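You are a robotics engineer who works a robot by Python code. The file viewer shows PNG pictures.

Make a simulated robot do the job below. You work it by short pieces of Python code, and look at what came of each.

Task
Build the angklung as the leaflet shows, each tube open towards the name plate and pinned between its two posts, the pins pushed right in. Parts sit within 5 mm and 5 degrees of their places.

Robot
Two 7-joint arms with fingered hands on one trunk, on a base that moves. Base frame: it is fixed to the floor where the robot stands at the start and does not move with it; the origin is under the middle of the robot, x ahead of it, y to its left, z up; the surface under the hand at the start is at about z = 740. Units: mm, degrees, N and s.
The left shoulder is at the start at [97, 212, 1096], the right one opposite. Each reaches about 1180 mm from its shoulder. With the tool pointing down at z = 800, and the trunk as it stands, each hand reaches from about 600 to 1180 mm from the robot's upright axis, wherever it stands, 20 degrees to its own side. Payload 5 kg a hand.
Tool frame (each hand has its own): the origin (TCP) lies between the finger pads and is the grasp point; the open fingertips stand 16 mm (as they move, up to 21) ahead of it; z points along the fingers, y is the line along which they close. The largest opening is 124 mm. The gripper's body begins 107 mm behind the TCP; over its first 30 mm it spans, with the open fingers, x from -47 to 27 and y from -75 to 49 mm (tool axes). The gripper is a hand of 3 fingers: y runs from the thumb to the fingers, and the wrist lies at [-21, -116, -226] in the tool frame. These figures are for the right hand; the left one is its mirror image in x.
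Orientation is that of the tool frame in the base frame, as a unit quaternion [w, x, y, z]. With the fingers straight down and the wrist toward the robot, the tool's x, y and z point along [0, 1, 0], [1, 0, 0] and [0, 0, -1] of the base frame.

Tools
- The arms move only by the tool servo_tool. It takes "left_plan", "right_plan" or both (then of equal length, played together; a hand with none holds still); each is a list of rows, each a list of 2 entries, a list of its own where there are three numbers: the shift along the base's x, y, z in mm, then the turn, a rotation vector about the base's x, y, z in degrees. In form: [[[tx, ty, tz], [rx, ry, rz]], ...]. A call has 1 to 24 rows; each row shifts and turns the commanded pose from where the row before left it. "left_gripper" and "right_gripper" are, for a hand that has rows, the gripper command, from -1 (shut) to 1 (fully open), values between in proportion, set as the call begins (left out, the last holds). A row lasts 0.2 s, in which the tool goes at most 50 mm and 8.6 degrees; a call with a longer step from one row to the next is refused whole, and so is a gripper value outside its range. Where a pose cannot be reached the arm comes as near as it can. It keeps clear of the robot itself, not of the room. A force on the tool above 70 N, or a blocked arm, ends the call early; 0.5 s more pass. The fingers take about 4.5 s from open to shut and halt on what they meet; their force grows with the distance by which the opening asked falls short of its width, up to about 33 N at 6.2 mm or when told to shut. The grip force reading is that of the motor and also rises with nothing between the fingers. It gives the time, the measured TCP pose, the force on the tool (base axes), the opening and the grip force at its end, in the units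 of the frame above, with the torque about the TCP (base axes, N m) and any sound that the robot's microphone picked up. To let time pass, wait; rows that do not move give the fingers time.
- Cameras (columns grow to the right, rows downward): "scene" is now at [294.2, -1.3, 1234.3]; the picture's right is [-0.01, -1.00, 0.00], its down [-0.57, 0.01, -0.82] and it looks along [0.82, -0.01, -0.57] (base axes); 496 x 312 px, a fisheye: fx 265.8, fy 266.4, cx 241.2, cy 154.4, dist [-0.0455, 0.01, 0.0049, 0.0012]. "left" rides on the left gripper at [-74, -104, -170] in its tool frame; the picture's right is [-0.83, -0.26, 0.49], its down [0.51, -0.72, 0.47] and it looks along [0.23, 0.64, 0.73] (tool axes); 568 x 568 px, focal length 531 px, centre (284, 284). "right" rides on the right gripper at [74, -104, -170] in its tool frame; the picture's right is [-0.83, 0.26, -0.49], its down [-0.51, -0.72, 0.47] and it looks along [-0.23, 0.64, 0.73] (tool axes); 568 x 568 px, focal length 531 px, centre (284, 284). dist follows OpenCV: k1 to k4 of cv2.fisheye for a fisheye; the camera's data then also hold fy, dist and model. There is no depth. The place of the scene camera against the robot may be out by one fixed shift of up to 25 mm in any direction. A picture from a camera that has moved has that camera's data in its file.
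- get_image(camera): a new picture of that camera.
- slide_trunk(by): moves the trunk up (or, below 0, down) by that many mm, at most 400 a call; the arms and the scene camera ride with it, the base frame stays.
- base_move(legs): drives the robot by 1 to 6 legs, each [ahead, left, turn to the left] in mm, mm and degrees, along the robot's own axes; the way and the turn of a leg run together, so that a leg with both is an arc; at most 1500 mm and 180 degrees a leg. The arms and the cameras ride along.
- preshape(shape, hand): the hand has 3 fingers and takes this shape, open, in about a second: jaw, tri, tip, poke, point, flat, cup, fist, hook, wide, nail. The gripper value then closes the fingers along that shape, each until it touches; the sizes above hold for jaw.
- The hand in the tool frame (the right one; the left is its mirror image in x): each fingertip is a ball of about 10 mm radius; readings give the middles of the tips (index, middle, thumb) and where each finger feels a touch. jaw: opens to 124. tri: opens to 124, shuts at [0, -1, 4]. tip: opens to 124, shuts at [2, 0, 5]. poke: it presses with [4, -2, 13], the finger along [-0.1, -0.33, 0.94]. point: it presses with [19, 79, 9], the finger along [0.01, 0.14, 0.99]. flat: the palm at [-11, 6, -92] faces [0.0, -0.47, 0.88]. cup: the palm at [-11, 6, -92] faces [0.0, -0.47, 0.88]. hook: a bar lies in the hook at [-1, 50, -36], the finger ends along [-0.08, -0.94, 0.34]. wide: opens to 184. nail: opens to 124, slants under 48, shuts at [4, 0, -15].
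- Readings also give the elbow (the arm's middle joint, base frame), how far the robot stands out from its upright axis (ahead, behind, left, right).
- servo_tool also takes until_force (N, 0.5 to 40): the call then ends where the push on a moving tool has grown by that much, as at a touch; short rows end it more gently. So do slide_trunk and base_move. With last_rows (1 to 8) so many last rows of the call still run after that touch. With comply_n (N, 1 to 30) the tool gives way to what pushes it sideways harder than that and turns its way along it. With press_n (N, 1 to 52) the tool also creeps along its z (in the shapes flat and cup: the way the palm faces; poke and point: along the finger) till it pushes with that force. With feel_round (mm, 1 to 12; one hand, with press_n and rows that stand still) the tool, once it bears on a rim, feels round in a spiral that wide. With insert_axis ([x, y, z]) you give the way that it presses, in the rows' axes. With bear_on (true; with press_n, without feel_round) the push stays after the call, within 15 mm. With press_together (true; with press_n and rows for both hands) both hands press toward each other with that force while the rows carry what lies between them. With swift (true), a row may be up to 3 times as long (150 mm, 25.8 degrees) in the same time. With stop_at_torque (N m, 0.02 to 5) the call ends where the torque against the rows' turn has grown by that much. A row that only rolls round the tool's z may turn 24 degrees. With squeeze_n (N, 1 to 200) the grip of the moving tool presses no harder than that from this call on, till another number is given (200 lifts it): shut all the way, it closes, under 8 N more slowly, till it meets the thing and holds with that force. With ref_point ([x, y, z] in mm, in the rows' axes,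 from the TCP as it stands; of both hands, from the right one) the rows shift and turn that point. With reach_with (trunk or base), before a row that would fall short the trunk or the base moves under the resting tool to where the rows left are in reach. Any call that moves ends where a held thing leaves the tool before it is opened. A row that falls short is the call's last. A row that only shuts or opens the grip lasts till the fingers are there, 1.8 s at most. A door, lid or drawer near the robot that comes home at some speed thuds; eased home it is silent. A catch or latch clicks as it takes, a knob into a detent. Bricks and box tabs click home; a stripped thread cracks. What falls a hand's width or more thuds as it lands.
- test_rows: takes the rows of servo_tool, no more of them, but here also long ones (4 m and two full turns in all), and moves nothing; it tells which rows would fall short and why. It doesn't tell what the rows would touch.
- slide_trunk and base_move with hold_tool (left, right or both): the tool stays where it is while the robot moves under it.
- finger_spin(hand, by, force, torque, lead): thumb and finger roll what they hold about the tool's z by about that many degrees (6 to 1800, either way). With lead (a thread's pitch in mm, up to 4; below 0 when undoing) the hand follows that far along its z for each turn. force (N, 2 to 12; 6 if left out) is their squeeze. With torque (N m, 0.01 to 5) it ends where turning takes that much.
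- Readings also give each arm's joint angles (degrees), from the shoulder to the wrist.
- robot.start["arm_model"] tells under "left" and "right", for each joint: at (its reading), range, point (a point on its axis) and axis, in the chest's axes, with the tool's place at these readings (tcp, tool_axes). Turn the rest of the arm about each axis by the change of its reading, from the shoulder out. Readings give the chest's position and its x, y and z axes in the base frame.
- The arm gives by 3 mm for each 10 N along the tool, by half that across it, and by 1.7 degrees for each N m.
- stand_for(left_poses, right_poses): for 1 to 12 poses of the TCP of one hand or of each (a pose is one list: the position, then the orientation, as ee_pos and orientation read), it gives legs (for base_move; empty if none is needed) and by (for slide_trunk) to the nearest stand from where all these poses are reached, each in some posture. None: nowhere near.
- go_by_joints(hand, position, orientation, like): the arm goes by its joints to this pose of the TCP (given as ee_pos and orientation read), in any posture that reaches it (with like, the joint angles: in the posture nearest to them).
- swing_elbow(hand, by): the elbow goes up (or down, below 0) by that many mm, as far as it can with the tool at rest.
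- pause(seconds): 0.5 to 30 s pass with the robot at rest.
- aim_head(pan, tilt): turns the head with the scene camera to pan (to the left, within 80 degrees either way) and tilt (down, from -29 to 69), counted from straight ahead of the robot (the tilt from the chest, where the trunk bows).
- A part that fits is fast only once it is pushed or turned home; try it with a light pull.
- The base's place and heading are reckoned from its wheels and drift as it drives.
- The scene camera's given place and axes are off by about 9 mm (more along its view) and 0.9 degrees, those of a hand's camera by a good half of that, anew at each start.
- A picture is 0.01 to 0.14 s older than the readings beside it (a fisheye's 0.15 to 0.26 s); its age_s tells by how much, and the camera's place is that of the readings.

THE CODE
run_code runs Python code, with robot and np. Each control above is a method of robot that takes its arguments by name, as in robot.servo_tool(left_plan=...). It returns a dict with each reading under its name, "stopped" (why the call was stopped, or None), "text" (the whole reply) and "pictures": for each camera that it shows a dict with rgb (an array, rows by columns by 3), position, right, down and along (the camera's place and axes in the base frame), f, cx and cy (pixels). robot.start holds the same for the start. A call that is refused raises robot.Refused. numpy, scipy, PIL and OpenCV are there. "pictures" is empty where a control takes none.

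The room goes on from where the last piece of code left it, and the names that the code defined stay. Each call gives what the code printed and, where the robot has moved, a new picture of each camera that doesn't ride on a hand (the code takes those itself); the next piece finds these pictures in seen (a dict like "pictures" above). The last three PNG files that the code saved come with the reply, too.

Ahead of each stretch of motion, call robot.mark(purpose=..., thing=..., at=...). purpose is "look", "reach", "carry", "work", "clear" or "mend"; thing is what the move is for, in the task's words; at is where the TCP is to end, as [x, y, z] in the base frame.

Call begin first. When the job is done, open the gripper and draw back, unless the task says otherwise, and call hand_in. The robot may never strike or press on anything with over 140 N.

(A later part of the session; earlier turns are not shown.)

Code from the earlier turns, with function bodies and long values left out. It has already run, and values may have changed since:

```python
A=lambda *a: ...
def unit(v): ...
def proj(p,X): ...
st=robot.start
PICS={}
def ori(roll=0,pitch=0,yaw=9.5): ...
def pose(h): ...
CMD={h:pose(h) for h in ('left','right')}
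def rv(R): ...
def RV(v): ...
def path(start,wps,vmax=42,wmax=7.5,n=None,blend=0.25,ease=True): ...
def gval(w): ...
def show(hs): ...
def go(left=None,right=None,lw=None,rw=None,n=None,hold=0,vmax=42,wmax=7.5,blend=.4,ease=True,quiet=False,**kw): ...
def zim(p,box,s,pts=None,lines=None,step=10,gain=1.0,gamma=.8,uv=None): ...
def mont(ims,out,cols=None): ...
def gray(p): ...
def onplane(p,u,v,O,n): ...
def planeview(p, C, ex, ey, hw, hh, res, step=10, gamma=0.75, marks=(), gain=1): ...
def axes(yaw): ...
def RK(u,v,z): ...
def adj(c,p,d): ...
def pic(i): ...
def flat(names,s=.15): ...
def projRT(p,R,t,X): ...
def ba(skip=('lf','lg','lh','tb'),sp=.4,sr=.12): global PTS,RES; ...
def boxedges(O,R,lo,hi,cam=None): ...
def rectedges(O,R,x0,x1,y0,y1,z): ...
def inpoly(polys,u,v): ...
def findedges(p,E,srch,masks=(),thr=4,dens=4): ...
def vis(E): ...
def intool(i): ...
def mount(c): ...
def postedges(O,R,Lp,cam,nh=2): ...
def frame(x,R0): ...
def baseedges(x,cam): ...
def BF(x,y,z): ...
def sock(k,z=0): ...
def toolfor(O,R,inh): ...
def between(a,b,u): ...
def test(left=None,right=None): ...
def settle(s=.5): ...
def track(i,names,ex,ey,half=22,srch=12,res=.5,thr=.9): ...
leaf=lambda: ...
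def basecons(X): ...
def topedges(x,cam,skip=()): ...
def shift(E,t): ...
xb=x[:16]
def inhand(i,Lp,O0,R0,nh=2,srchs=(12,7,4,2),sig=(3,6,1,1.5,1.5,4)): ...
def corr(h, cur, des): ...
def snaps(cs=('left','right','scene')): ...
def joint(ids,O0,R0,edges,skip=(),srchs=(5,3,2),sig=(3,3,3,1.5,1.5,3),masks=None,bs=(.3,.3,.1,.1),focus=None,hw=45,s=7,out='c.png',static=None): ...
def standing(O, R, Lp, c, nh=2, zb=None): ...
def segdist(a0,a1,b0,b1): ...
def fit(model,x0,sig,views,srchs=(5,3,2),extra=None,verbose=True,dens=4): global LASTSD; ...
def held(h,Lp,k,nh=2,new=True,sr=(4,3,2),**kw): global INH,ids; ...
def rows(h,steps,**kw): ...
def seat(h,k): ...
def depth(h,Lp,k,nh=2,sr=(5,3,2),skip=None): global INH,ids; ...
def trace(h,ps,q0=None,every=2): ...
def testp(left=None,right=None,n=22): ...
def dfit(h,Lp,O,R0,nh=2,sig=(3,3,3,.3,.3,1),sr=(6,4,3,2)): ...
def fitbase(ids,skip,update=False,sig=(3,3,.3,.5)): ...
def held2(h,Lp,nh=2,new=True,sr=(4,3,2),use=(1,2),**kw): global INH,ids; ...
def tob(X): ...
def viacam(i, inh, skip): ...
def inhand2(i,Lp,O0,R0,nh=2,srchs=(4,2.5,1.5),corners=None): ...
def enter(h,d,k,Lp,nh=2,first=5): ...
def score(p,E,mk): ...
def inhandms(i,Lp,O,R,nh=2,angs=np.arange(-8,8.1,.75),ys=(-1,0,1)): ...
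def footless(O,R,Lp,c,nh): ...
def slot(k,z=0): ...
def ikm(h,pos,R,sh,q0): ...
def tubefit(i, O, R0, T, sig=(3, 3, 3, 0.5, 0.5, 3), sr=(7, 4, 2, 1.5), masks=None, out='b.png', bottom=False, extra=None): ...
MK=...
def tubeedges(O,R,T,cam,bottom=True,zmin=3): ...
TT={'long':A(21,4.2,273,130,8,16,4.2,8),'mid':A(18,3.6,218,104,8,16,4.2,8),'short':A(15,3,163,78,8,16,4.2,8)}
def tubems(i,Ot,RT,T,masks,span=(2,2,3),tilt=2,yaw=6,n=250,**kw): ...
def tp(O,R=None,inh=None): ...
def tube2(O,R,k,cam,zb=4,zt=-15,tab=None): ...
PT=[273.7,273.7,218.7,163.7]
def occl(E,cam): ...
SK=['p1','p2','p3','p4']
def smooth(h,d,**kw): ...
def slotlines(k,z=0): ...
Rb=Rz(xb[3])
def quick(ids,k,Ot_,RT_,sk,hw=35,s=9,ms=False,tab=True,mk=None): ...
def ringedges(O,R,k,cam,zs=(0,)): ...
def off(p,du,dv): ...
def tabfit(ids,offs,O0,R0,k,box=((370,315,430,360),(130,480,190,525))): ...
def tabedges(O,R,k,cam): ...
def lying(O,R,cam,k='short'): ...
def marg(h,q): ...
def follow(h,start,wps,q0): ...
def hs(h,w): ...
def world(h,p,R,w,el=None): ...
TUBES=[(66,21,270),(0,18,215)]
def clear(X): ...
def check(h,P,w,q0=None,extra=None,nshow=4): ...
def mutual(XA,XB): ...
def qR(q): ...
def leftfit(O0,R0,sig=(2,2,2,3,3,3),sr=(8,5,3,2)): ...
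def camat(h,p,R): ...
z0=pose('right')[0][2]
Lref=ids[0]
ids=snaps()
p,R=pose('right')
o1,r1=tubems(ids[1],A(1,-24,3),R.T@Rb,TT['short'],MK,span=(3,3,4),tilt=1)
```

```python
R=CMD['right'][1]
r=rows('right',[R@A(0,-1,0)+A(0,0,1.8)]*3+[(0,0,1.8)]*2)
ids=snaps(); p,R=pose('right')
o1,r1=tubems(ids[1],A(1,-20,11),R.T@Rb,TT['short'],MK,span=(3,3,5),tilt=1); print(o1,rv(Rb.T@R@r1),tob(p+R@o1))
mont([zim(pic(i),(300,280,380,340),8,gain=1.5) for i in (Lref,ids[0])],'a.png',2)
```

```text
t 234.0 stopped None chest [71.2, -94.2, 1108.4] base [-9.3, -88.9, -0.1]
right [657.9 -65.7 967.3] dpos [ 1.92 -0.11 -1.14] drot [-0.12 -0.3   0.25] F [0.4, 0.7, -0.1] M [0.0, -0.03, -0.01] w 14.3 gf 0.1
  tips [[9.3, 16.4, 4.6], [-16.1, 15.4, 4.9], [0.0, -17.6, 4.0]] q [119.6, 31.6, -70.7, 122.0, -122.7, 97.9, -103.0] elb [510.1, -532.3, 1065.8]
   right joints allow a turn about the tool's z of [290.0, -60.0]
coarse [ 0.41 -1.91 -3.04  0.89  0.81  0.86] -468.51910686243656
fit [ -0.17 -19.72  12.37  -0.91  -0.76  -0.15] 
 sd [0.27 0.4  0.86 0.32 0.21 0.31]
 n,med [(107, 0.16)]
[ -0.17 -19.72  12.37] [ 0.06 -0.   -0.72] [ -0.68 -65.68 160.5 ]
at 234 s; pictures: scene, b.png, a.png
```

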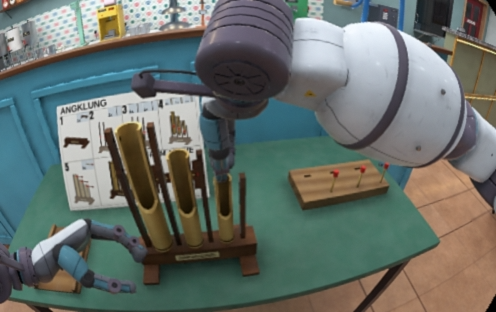

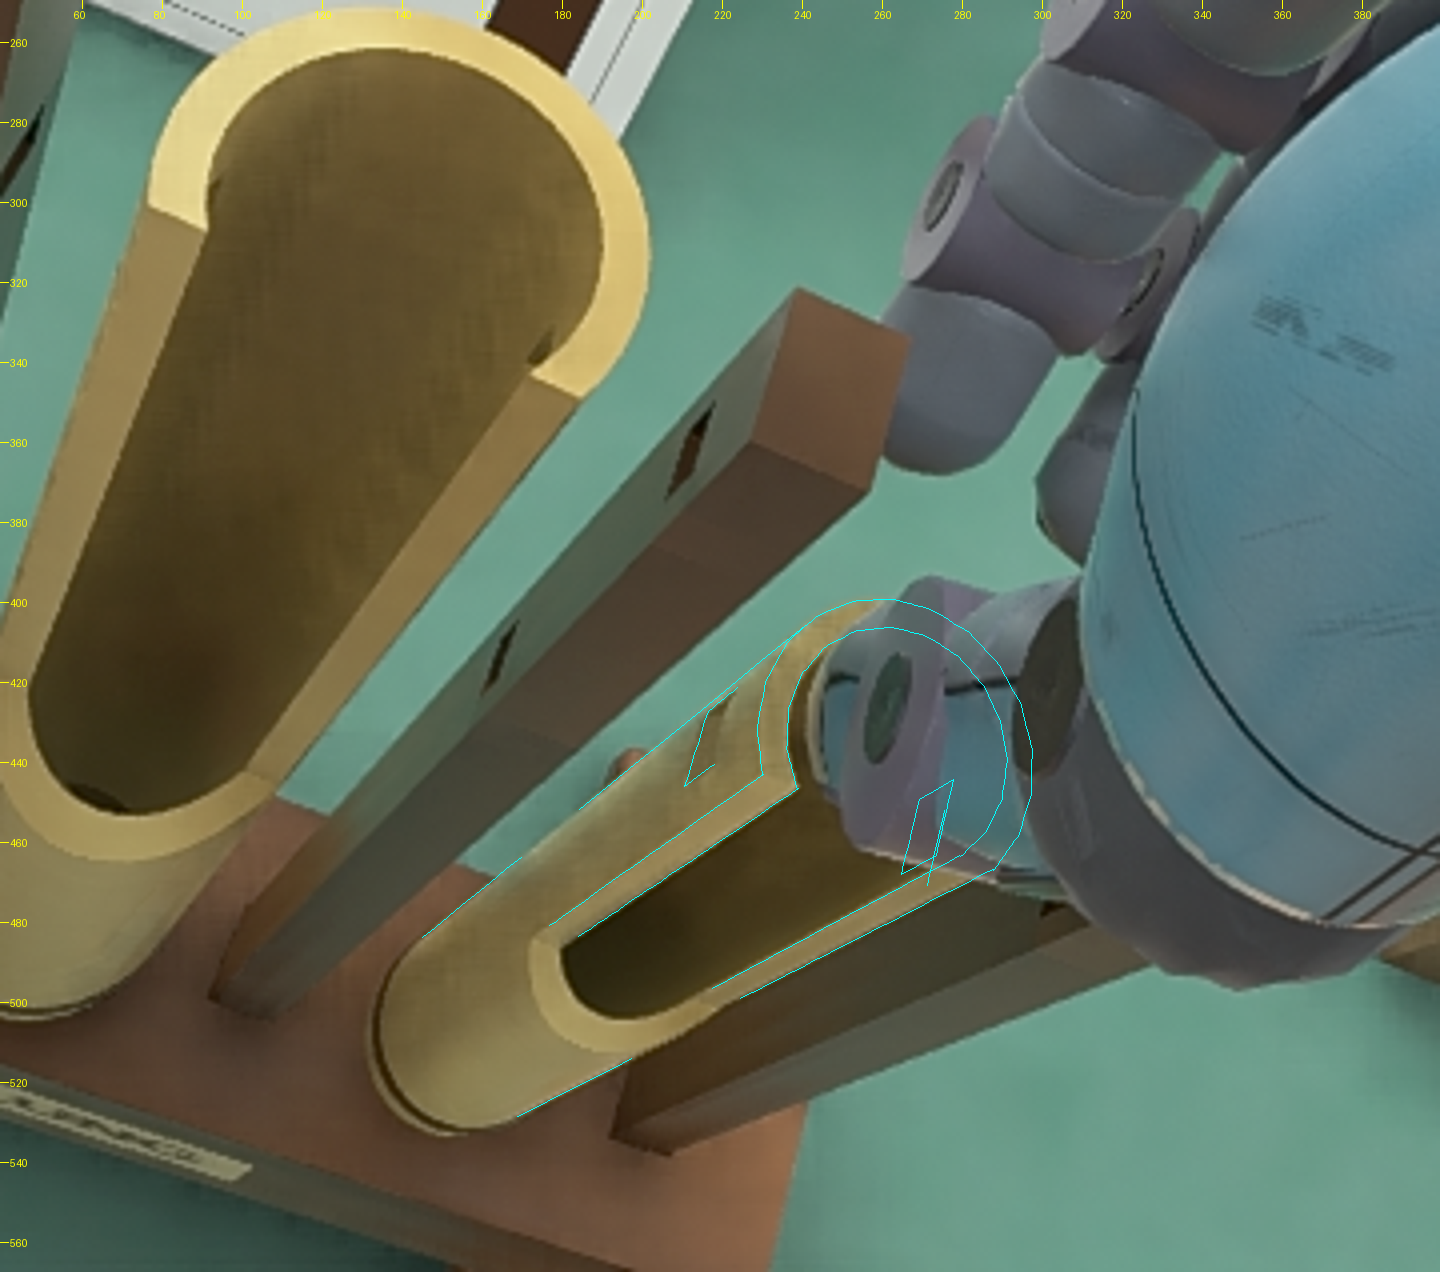

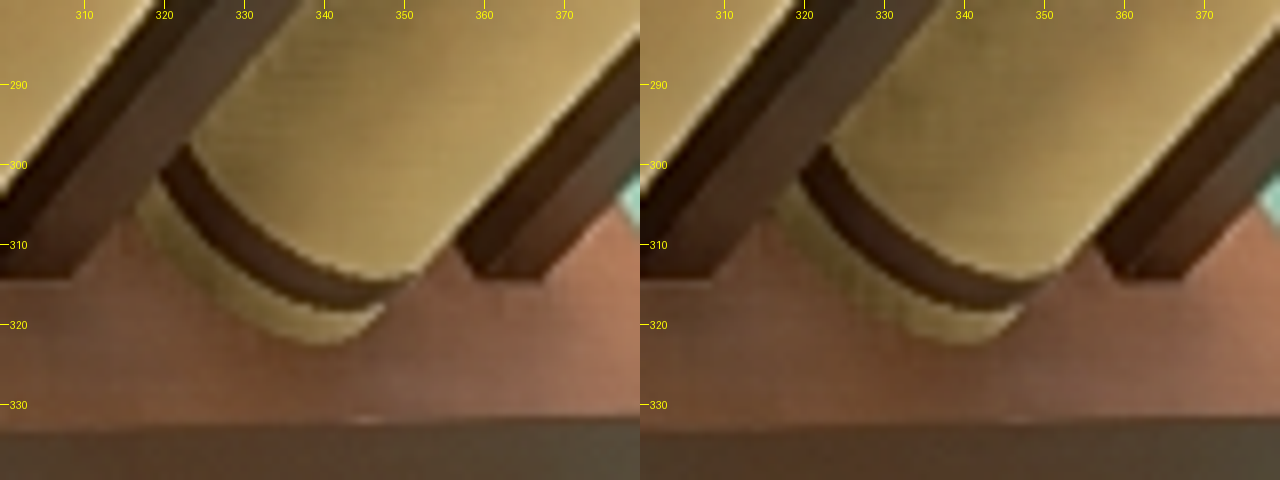

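```python
TUBES.append((-66,15,160))
p,R=CMD['right']; RgP=ori(0,0,6); top1=A(798,-335.5,841); gP=top1-RgP@A(-3.7,2,-1)
robot.mark(purpose='reach',thing='first pin',at=gP.round(0).tolist())
r=rows('right',[(0,0,6),(0,0,10),(0,0,10)]); idr=snaps()
p,R=CMD['right']
W=[(p+A(40,-45,5),R),(gP+A(-10,18,75),RgP),(gP+A(0,0,34),RgP)]
_=check('right',path(CMD['right'],W,blend=.4),28)
r=go(right=W,rw=28,hold=1)
ids=snaps(); print(idr,ids)
mont([zim(pic(idr[1]),(0,0,568,568),1.4,step=50),zim(pic(ids[1]),(120,280,340,500),4,step=20,pts=[top1,top1-A(0,0,16),top1-A(0,0,71)])],'a.png',2)
```

```text
t 235.1 stopped None chest [71.3, -94.0, 1108.4] base [-9.3, -88.9, -0.1]
right [656.4 -66.3 993.7] dpos [ 0.42 -0.71 -0.74] drot [-0.12 -0.13  0.25] F [1.0, 0.2, 0.2] M [0.0, 0.03, 0.0] w 14.3 gf 0.0
  tips [[9.3, 16.4, 4.6], [-16.1, 15.4, 4.9], [0.0, -17.6, 4.0]] q [121.5, 31.3, -69.2, 121.3, -120.3, 99.2, -103.6] elb [513.4, -527.7, 1079.8]
   right joints allow a turn about the tool's z of [290.0, -60.0]
right err 0 margin 16.0 [ 110.   55.  -69.  108. -122.   74. -134.] [('pin0', (23, 5, 10)), ('p3', (26, 11, 0)), ('p4', (27, 10, 1)), ('t-66', (28, 10, 0))]
t 237.7 stopped None chest [71.3, -94.2, 1108.4] base [-9.3, -88.9, -0.1]
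right [ 798.1 -331.3  873.1] dpos [ 2.48  0.73 -0.9 ] drot [0.16 0.01 0.24] F [0.0, -0.6, -0.2] M [-0.01, -0.01, 0.0] w 28.0 gf 0.1
  tips [[9.5, 23.7, 5.8], [-15.2, 24.3, 4.4], [-0.7, -24.7, 3.5]] q [109.0, 54.8, -68.5, 107.8, -122.6, 73.5, -134.2] elb [378.9, -676.4, 1024.0]
   right joints allow a turn about the tool's z of [320.0, -30.0]
['L113', 'R113', 'S113'] ['L114', 'R114', 'S114']
at 238 s; pictures: scene, a.png
```

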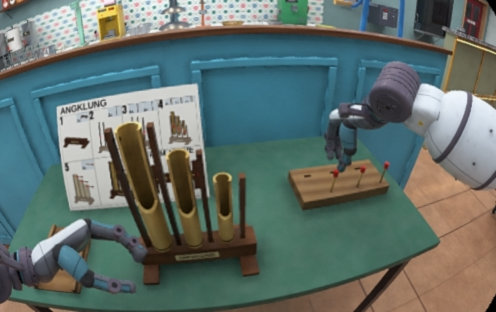

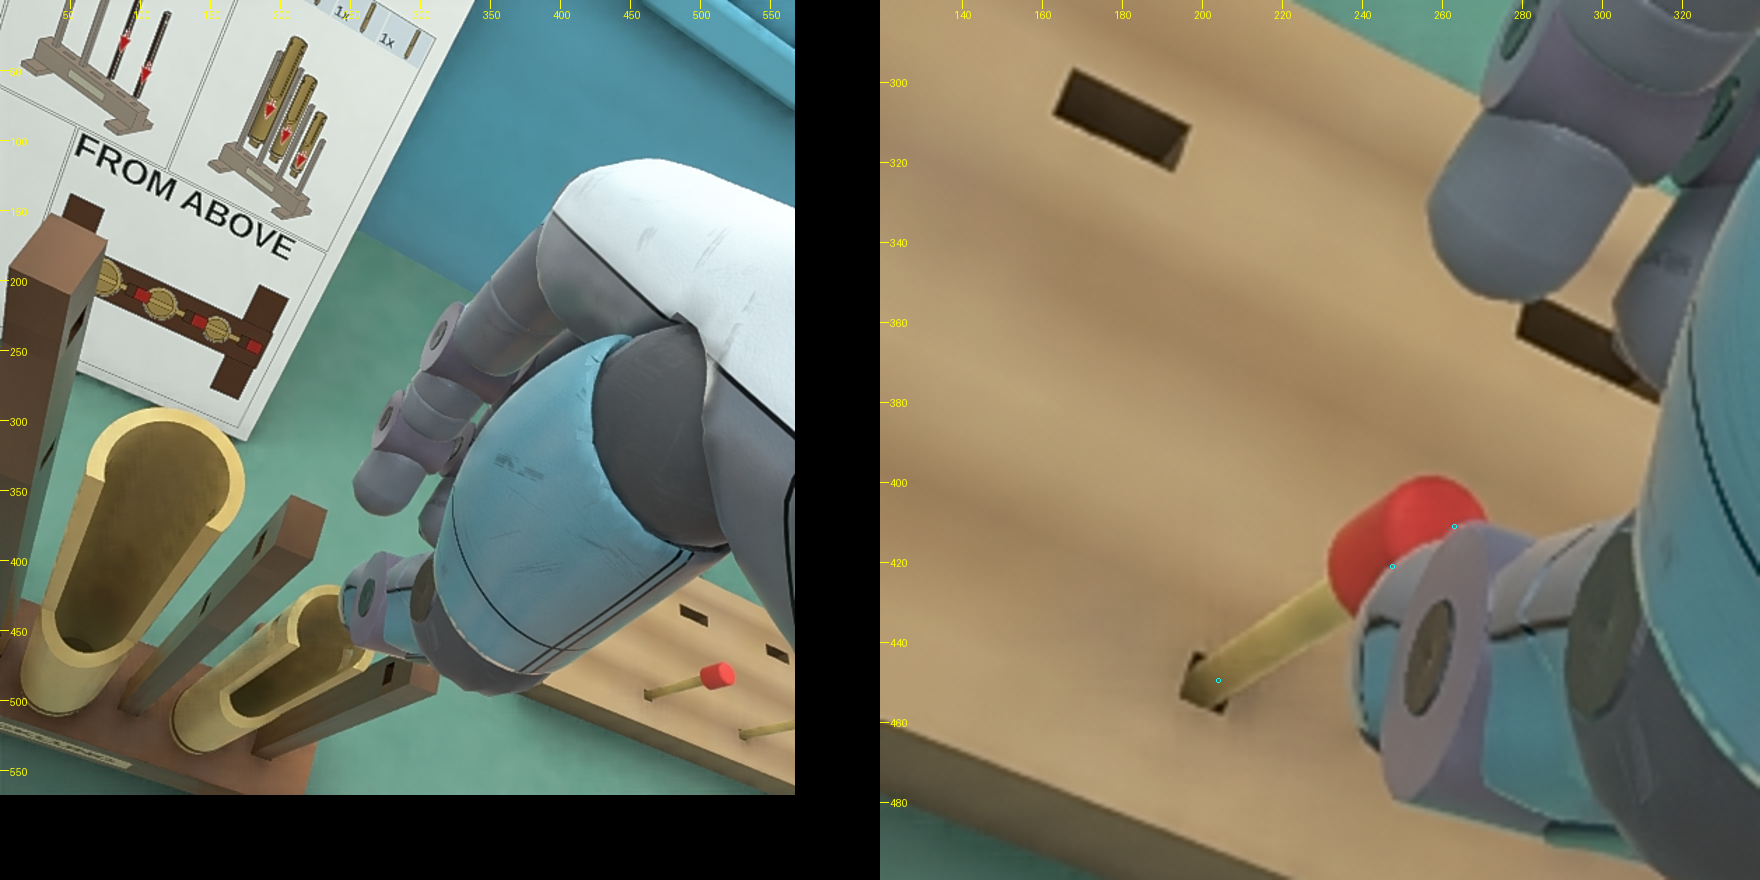

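```python
PD=A(6.5,16,2.6)
def pinedges(T,d,cam,D=None,s1=66,s0=None,head=True):
    rh,lh,rs=PD if D is None else D; c=cam-T; u=unit(c-d*(c@d)); v=np.cross(d,u); dist=c@u; E=[]
    P_=lambda r,a,s:T+d*s+r*(np.cos(a)*u+np.sin(a)*v)
    ah=np.arccos(rh/dist); a2=np.arccos(rs/dist)
    if s0 is None: s0=lh+2+max(0,-(c@d-lh)/dist)*np.sqrt(rh**2-rs**2)
    for sg in (-1,1):
        E.append((P_(rh,sg*ah,1),P_(rh,sg*ah,lh-1),head)); ss=np.linspace(s0,s1,5)
        E+=[(P_(rs,sg*a2,a),P_(rs,sg*a2,b),s1>s0) for a,b in zip(ss[:-1],ss[1:])]
    b=np.linspace(-ah,ah,7); k=1+(b[1]-b[0])**2/12
    E+=[(P_(rh*k,x,lh),P_(rh*k,y,lh),head and abs(x+y)>.8) for x,y in zip(b[:-1],b[1:])]
    b=np.linspace(ah,2*np.pi-ah,7) if c@d<0 else b
    E+=[(P_(rh*k,x,0),P_(rh*k,y,0),head) for x,y in zip(b[:-1],b[1:])]
    return E
print([k for k in PICS if 96<=int(k[1:])<=103] if all(k[1:].isdigit() for k in PICS) else list(PICS)[-60:])
use=['R114','R113','R100','R80']
TM=[[(236,430),(250,412),(268,406),(310,404),(330,560),(240,560)]]
V=[(pic(i),TM if i=='R114' else [],.6) for i in use]
def mod(x,i,p):
    d=unit(A(x[3],x[4],-100)); return shift(pinedges(x[:3],d,p['position'],x[5:8]),x[8+3*i:11+3*i])
x=fit(mod,[798.5,-333.5,840,0,0,6.5,16,2.6]+[0]*12,[3,3,3,3,3,1,2,.5]+[.7]*12,V,(5,3,2,1.5))
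ims=[]
for i,(p,_,_) in enumerate(V):
    u,v=proj(p,x[:3]-A(0,0,25)); ims.append(zim(p,(u-45,v-35,u+45,v+35),8,lines=vis(mod(x,i,p))))
mont(ims,'a.png',2)
```

```text
['L96', 'L97', 'L98', 'L99', 'L100', 'R100', 'S100', 'R101', 'R102', 'R103']
fit [ 797.6  -334.97  839.4    -1.22    0.65    6.71   14.98    2.54   -0.35    0.18   -0.28    0.88   -0.2     0.88   -0.26   -0.25   -0.21   -0.31    0.19
   -0.42] 
 sd [0.73 0.61 0.95 0.73 0.56 0.11 0.46 0.07 0.47 0.44 0.63 0.48 0.56 0.56 0.57 0.53 0.58 0.48 0.58 0.56]
 n,med [(24, 0.34), (27, 0.12), (24, 0.08), (26, 0.14)]
at 238 s; pictures: a.png
```

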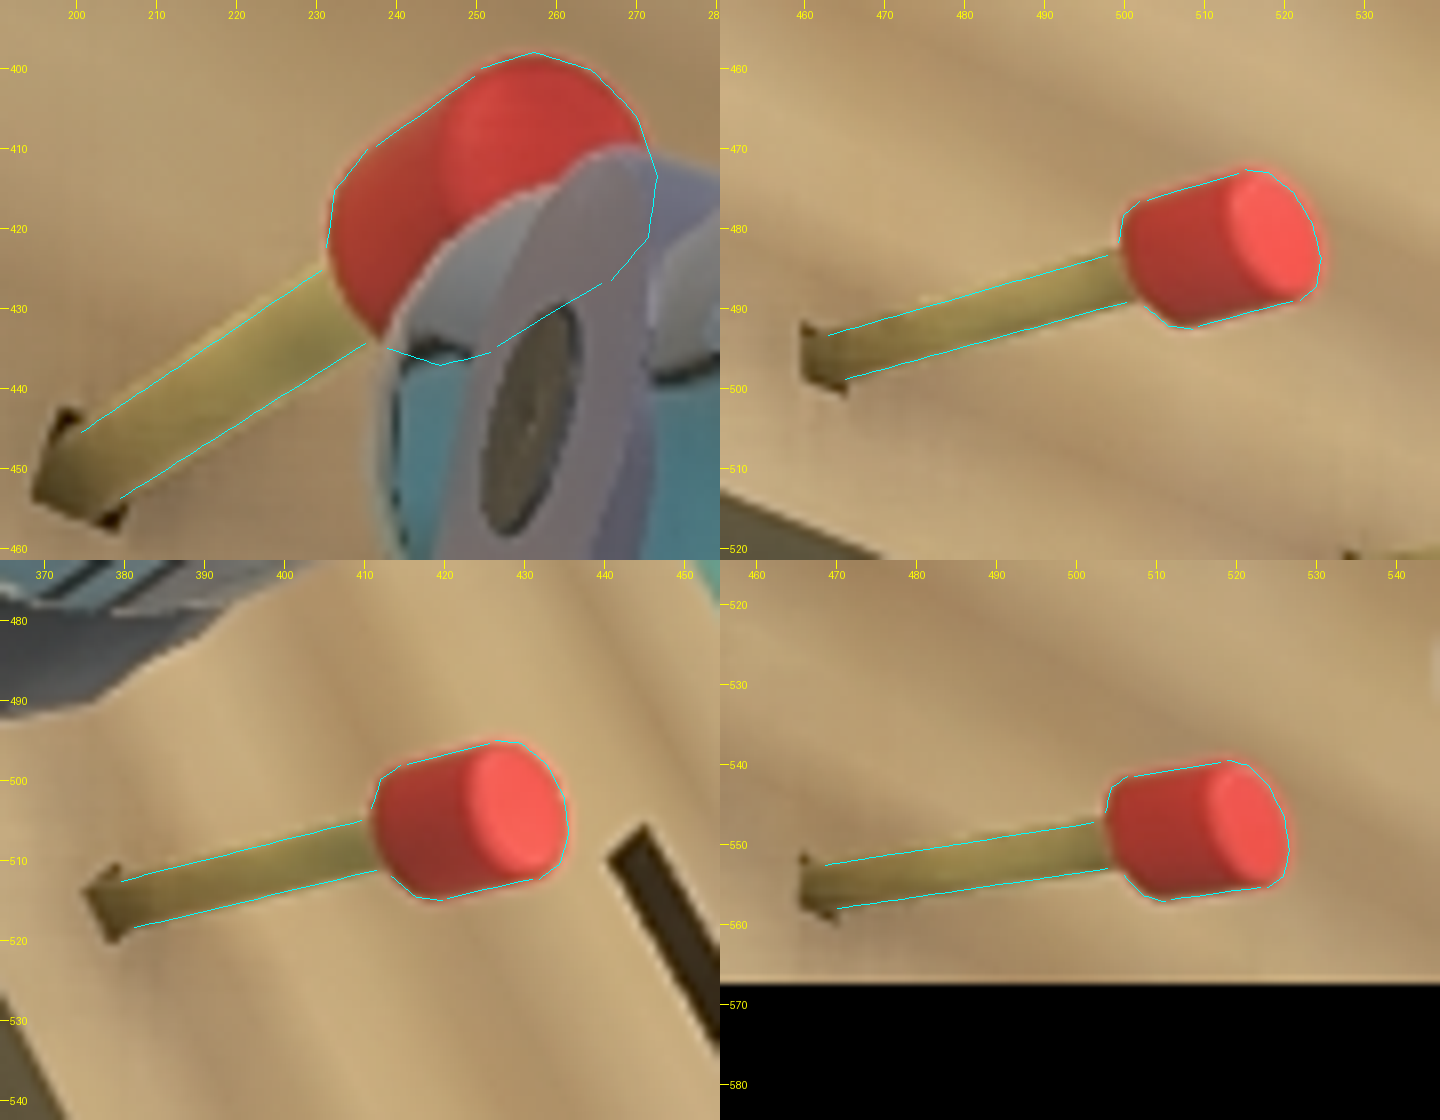

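```python
PD=A(6.75,15,2.55); top1=x[:3]+x[8:11]; p,R=pose('right'); o=R.T@(top1-p); print(o)
GT=A(-3.3,2,-1.5); d=CMD['right'][1]@(o-GT); pc,Rc=CMD['right']
r=go(right=[(pc+A(d[0],d[1],d[2]*.4),Rc),(pc+d,Rc)],n=6,hold=1)
def pinfit(i,T0,d0,masks,sig=(2,2,.7,2,2),sr=(6,4,2,1.5),s1=62,box=(170,330,330,480),out='b.png',head=True):
    pt=intool(i); e1=unit(np.cross(A(0,1,0),d0)); e2=np.cross(d0,e1)
    fr=lambda x:(x[:3],unit(d0+(e1*x[3]+e2*x[4])*np.pi/180))
    mod=lambda x,k,p:pinedges(*fr(x),p['position'],s1=s1,head=head)
    x=fit(mod,[*T0,0,0],sig,[(pt,masks,.6)],sr,verbose=False); T,d=fr(x)
    if out: zim(pt,box,7,lines=vis(mod(x,0,pt))).save(out)
    print('pin top',T,'dir',d,'sd',LASTSD); return T,d
ids=snaps(['right']); p,R=pose('right')
Tp,dp=pinfit(ids[0],R.T@(top1-p),A(0,0,1),TM)
```

```text
[-3.47 -1.23 33.98]
t 239.3 stopped None chest [71.2, -94.1, 1108.4] base [-9.3, -88.9, -0.1]
right [ 793.8 -331.6  839.4] dpos [1.37 0.94 0.88] drot [0.16 0.01 0.08] F [0.1, -0.1, 0.5] M [0.03, 0.02, 0.03] w 28.0 gf 0.0
  tips [[9.5, 23.7, 5.8], [-15.2, 24.3, 4.4], [-0.7, -24.7, 3.5]] q [106.4, 55.1, -69.4, 108.1, -125.1, 71.2, -133.1] elb [371.7, -679.4, 1010.4]
   right joints allow a turn about the tool's z of [320.0, -30.0]
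 n,med [(26, 0.07)]
pin top [-2.43  1.81  0.21] dir [ 0.   -0.02  1.  ] sd [0.31 0.46 0.63 0.94 1.43]
at 239 s; pictures: scene, b.png
```

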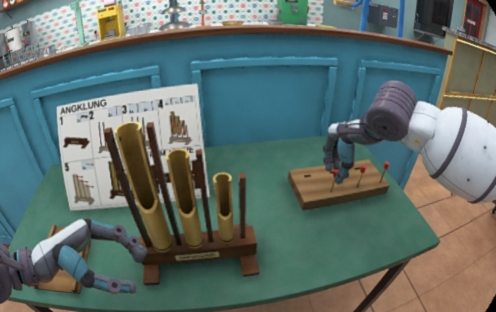

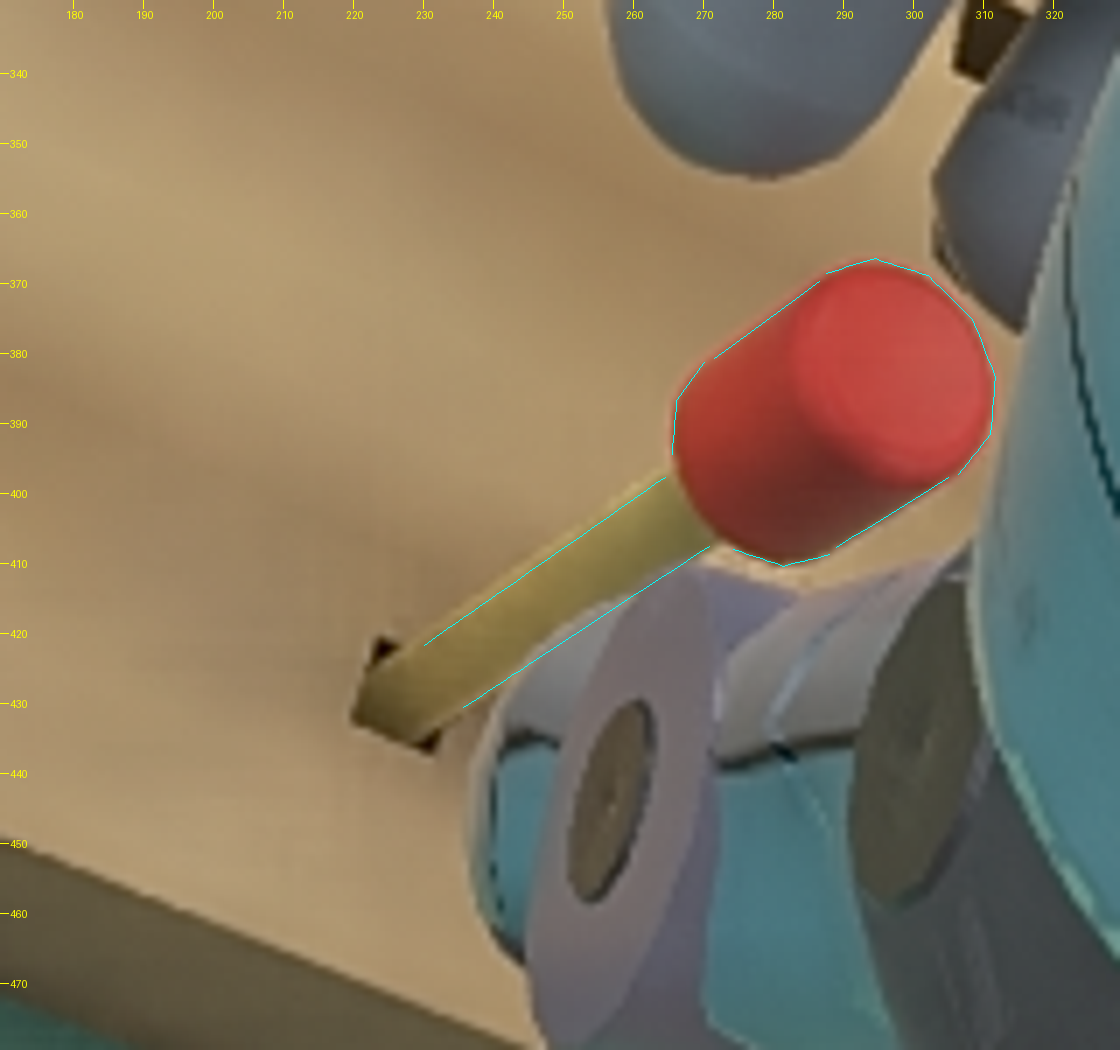

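```python
R=CMD['right'][1]
r=rows('right',[R@A(.6,0,1.6)]+[(0,0,0)]*7,right_gripper=-1,squeeze_n=7.8)
if st['right_gripper_force']<5: r=rows('right',[(0,0,0)]*3)
ids=snaps(['right']); p,R=pose('right')
TMC=[[(246,425),(252,400),(266,380),(310,378),(330,560),(246,560)],[(240,330),(240,385),(300,385),(330,330)]]
Tp,dp=pinfit(ids[0],GT,dp,TMC,sig=(1,1,.5,2,2))
```

```text
t 241.2 stopped None chest [71.3, -94.1, 1108.4] base [-9.3, -88.9, -0.1]
right [ 793.4 -331.2  837.1] dpos [1.03 0.74 0.18] drot [0.16 0.01 0.08] F [0.2, -0.6, 0.0] M [0.0, -0.01, 0.04] w 2.6 gf 5.6
  tips [[9.1, 7.4, 5.0], [-15.1, 12.2, 5.5], [0.9, -12.4, 2.7]] q [106.3, 55.1, -69.5, 108.1, -125.4, 71.0, -133.0] elb [377.2, -679.9, 1009.8]
   left_mean force [0.22, 0.01, 0.12]
   right_mean force [-0.07, 0.15, 0.09]
   right_touch [[1.9, 3.8, 5.4], [-9.9, 4.9, 5.6], [-1.9, -5.6, 3.5]]
   right joints allow a turn about the tool's z of [320.0, -30.0]
 n,med [(10, 0.5)]
pin top [-2.6   2.03 -1.39] dir [-0.01 -0.02  1.  ] sd [0.57 0.63 0.47 1.21 1.71]
at 241 s; pictures: scene, b.png
```

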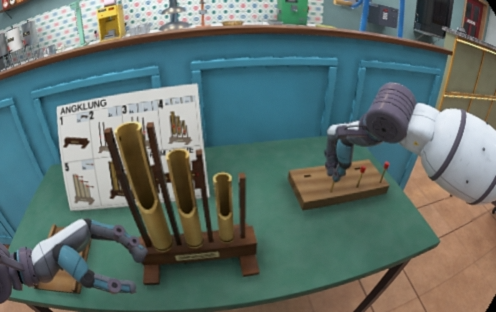

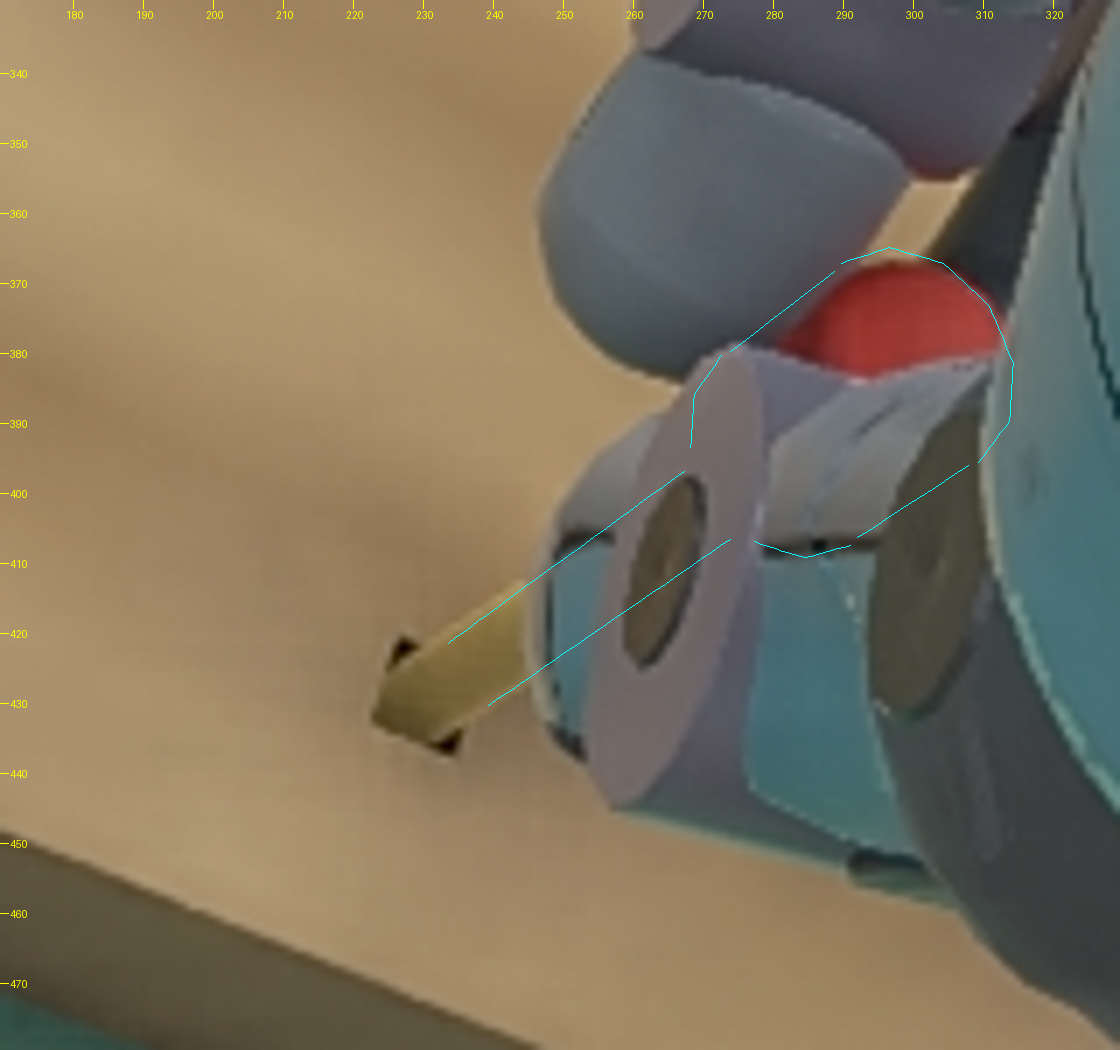

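```python
robot.mark(purpose='carry',thing='first pin',at=BF(0,-70,256).round(0).tolist())
r=rows('right',[(0,0,3),(0,0,5),(0,0,5)],until_force=4)
r=rows('right',[(0,0,7)]*3)
ids=snaps(); p,R=pose('right')
TMC=[[(244,425),(250,400),(266,378),(284,380),(296,381),(312,378),(330,560),(244,560)],[(240,330),(240,385),(278,385),(288,364),(312,362),(312,380),(340,380),(330,330)]]
Tp,dp=pinfit(ids[1],A(-3.6,1,-1.4),dp,TMC,sig=(1,1,.4,3,3),s1=85)
zim(pic(ids[2]),(310,140,370,200),12).save('a.png')
```

```text
t 242.2 stopped None chest [71.2, -94.0, 1108.6] base [-9.3, -88.9, -0.1]
right [ 793.2 -332.1  849.6] dpos [ 0.83 -0.16 -0.32] drot [0.16 0.01 0.08] F [0.1, -0.1, 0.1] M [-0.01, -0.04, 0.04] w 2.9 gf 5.6
  tips [[9.1, 7.4, 5.0], [-15.8, 10.8, 4.7], [0.9, -12.4, 2.7]] q [108.0, 55.3, -70.1, 108.3, -124.2, 71.5, -133.0] elb [376.1, -681.0, 1015.8]
   right_touch [[2.4, 4.9, 5.5], [-9.8, 5.9, 5.4], [-1.5, -5.0, 3.6]]
   right joints allow a turn about the tool's z of [320.0, -30.0]
t 243.2 stopped None chest [71.1, -94.0, 1108.6] base [-9.3, -88.9, -0.1]
right [ 793.6 -331.2  871.9] dpos [1.23 0.74 0.98] drot [0.16 0.01 0.08] F [-0.1, -0.3, -0.4] M [0.01, 0.02, 0.03] w 2.9 gf 5.6
  tips [[9.1, 7.4, 5.0], [-15.8, 10.8, 4.7], [0.9, -12.4, 2.7]] q [109.3, 55.2, -69.3, 108.5, -122.7, 73.1, -133.5] elb [378.0, -680.0, 1025.0]
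   right_touch [[1.8, 4.9, 4.6], [-10.3, 5.8, 5.2], [-2.4, -5.0, 3.8]]
   right joints allow a turn about the tool's z of [320.0, -30.0]
 n,med [(21, 0.25)]
pin top [-3.7   1.8  -1.48] dir [-0.02  0.02  1.  ] sd [0.29 0.33 0.38 1.38 1.98]
at 243 s; pictures: scene, b.png, a.png
```

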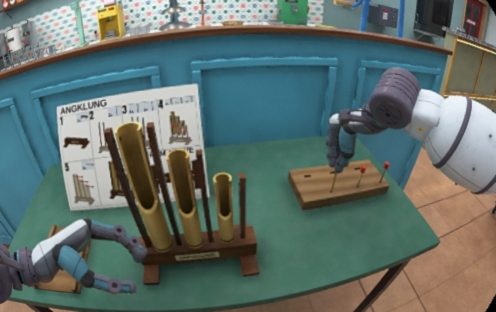

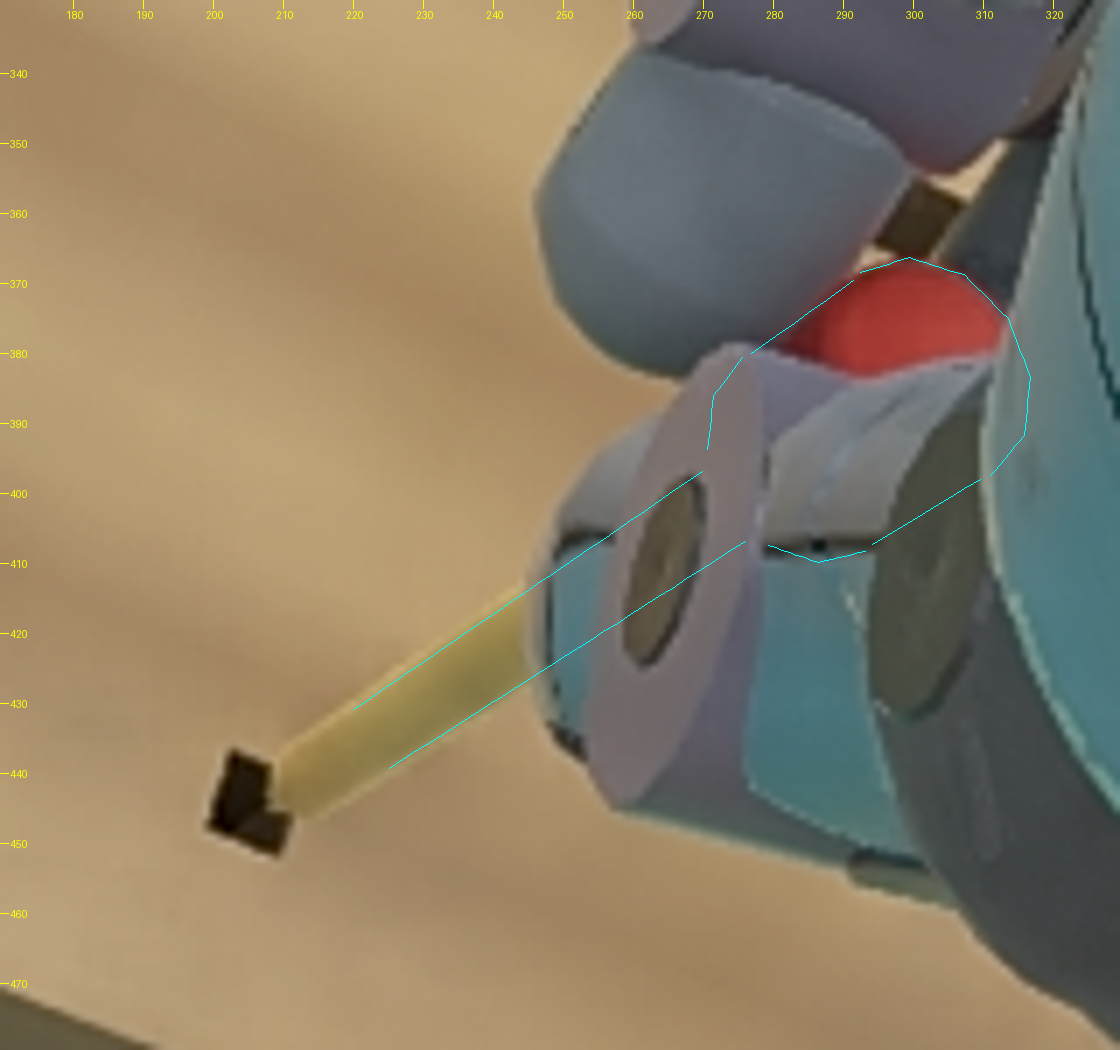

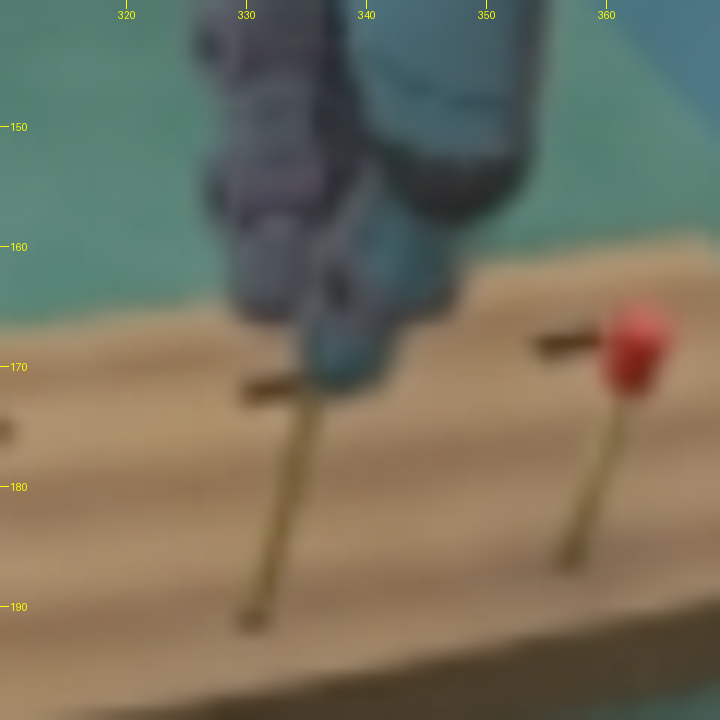

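```python
pt=intool(ids[1]); print([(s,proj(pt,Tp+dp*s).round(1)) for s in (90,95,100,105)])
LEAN=np.zeros((4,2)); PLEN=[309,309,254,199]; PZ=[-35.3]
def postpose(k,lean,dz=0):
    R=Rb@RV(A(lean[0],lean[1],0)); return BF(0,99-66*k,-17.5+dz)-R[:,2]*17.8,R
def hidden(m,cam,own,lean):
    c=tob(cam); m=tob(m); d=c-m; L=np.linalg.norm(d); Q=m+np.arange(1.5,min(L,330),1.5)[:,None]*d/L
    for k in range(4):
        if k==own: continue
        dx=Q[:,0]-(Q[:,2]+17.5)*np.radians(lean[k][1]); dy=Q[:,1]-(99-66*k)+(Q[:,2]+17.5)*np.radians(lean[k][0])
        if ((abs(dx)<8.5)&(abs(dy)<6.5)&(Q[:,2]<PT[k]+1.5)).any(): return True
    for y,r,H in TUBES:
        if own!=('t',y) and ((np.hypot(Q[:,0],Q[:,1]-y)<r+1.2)&(Q[:,2]<H+1.2)&((Q[:,0]>-9.5)|(Q[:,2]<H*.52))).any(): return True
    return False
def split(E,L=30):
    o=[]
    for a,b,v in E:
        n=int(np.ceil(np.linalg.norm(b-a)/L)); X=np.linspace(a,b,n+1); o+=[(u,w,v) for u,w in zip(X[:-1],X[1:])]
    return o
def postE(k,lean,cam,dz=0,hz=0):
    O,R=postpose(k,lean,dz); Lp=PLEN[k]; E=split(boxedges(O,R,A(-7,-5,35.3-dz),A(7,5,Lp),cam)); sy=np.sign((R.T@(cam-O))[1])*5
    for zc in (Lp-18+hz,Lp-73+hz)[:1 if k==3 else 2]:
        q=[O+R@A(x,sy,zc+z) for x,z in ((-3.5,-3.5),(3.5,-3.5),(3.5,3.5),(-3.5,3.5))]; E+=[(q[i],q[(i+1)%4],True) for i in range(4)]
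    return E
HM2={'right':[[(568,105),(440,105),(385,135),(300,215),(245,335),(255,385),(238,420),(245,480),(330,505),(400,480),(430,400),(568,440)]],'left':[[(0,85),(140,85),(245,200),(305,310),(290,345),(225,370),(235,410),(335,430),(335,510),(200,545),(100,510),(0,430)]]}
def fitposts(use,ks=(0,1,2,3),masks={},sr=(9,6,3,2),vs=.8,sz=(.3,.3),out='a.png',scale=1.5):
    V=[(pic(i),HM2.get(PICS[i][0],[])+masks.get(i,[]),.7) for i in use]; lean=LEAN.copy(); x=np.r_[lean.ravel(),DZ,np.zeros(3*len(use))]
    for srs in (sr[:2],sr[2:]):
        vi=[[v and not hidden((a+b)/2,p['position'],k,lean) for k in ks for a,b,v in postE(k,lean[k],p['position'])] for p,_,_ in V]
        ST=[]
        for p,_,_ in V:
            c=p['position']; E=[(a,b,v and not hidden((a+b)/2,c,None,lean)) for a,b,v in split(topedges(xb,None,SK+['t1','t2','t3']))]
            for (y,r,H),k in zip(TUBES,('long','mid','short')): E+=[(a,b,v and not hidden((a+b)/2,c,('t',y),lean)) for a,b,v in tubeedges(BF(0,y,0),Rb,TT[k],c,False,16) if v]
            ST.append(E)
        def mod(x,i,p):
            E=[e for k in ks for e in postE(k,x[2*k:2*k+2],p['position'],x[8],x[9])]
            return shift([(a,b,v) for (a,b,_),v in zip(E,vi[i])]+ST[i],x[10+3*i:13+3*i])
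        x=fit(mod,x,[1]*8+list(sz)+[vs]*(3*len(use)),V,srs,verbose=False); lean=x[:8].reshape(4,2)
    print('lean',lean.round(2).tolist(),'dz,hz',x[8:10],'shifts',x[10:])
    if out: mont([zim(p,(0,0,568,568),scale,step=50,lines=vis(mod(x,i,p))) if use[i][0]!='S' else zim(p,(90,100,280,290),3*scale,lines=vis(mod(x,i,p))) for i,(p,_,_) in enumerate(V)],out,2)
    return x
def hole(k,j,side=-1,lean=None):
    O,R=postpose(k,(LEAN if lean is None else lean)[k],DZ[0]); return O+R@A(0,5*side,PLEN[k]-18-55*j+DZ[1])
DZ=A(0,0)
x=fitposts(['R113','R112','L113','S116'],sz=(1,1)); LEAN=x[:8].reshape(4,2); DZ=x[8:10]
for k in range(3): print(k,tob(hole(k+1,0)),tob(hole(k,0 if k==0 else 1)))
```

```text
[(90, array([219.1, 437.4])), (95, array([215.6, 439.7])), (100, array([212.2, 441.9])), (105, array([208.9, 444.1]))]
Traceback (most recent call last):
  File "code154", line 44, in <module>
    x=fitposts(['R113','R112','L113','S116'],sz=(1,1)); LEAN=x[:8].reshape(4,2); DZ=x[8:10]
  File "code154", line 26, in fitposts
    V=[(pic(i),HM2.get(PICS[i][0],[])+masks.get(i,[]),.7) for i in use]; lean=LEAN.copy(); x=np.r_[lean.ravel(),DZ,np.zeros(3*len(use))]
        ~~~^^^
  File "code15", line 12, in pic
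    c,p=PICS[i]; return adj(c,fix(c,p),DP.get(i,np.zeros(6)))
        ~~~~^^^
KeyError: 'S116'
at 243 s; pictures: none, as the robot has not moved
```

```python
print(ids)
x=fitposts(['R113','R112','L113',ids[2]],sz=(1,1)); LEAN=x[:8].reshape(4,2); DZ=x[8:10]
for k in range(3): print(k,tob(hole(k+1,0)),tob(hole(k,0 if k==0 else 1)))
```

```text
['L117', 'R117', 'S117']
 n,med [(888, 0.54), (1033, 0.57), (1111, 0.63), (556, 0.57)]
 n,med [(868, 0.36), (1002, 0.38), (1111, 0.4), (496, 0.4)]
lean [[0.37, -0.09], [0.1, -0.19], [0.04, -0.15], [0.15, 0.3]] dz,hz [-0.38  0.18] shifts [-0.06  0.74  1.11  0.77 -0.38 -0.47 -1.33  1.63  3.01 -1.37 -0.4   0.44]
0 [ -0.91  27.53 255.49] [ -0.41  92.25 255.47]
1 [ -0.56 -38.16 200.5 ] [ -0.72  27.62 200.49]
2 [   0.86 -104.43  145.49] [ -0.42 -38.12 145.5 ]
at 243 s; pictures: a.png
```

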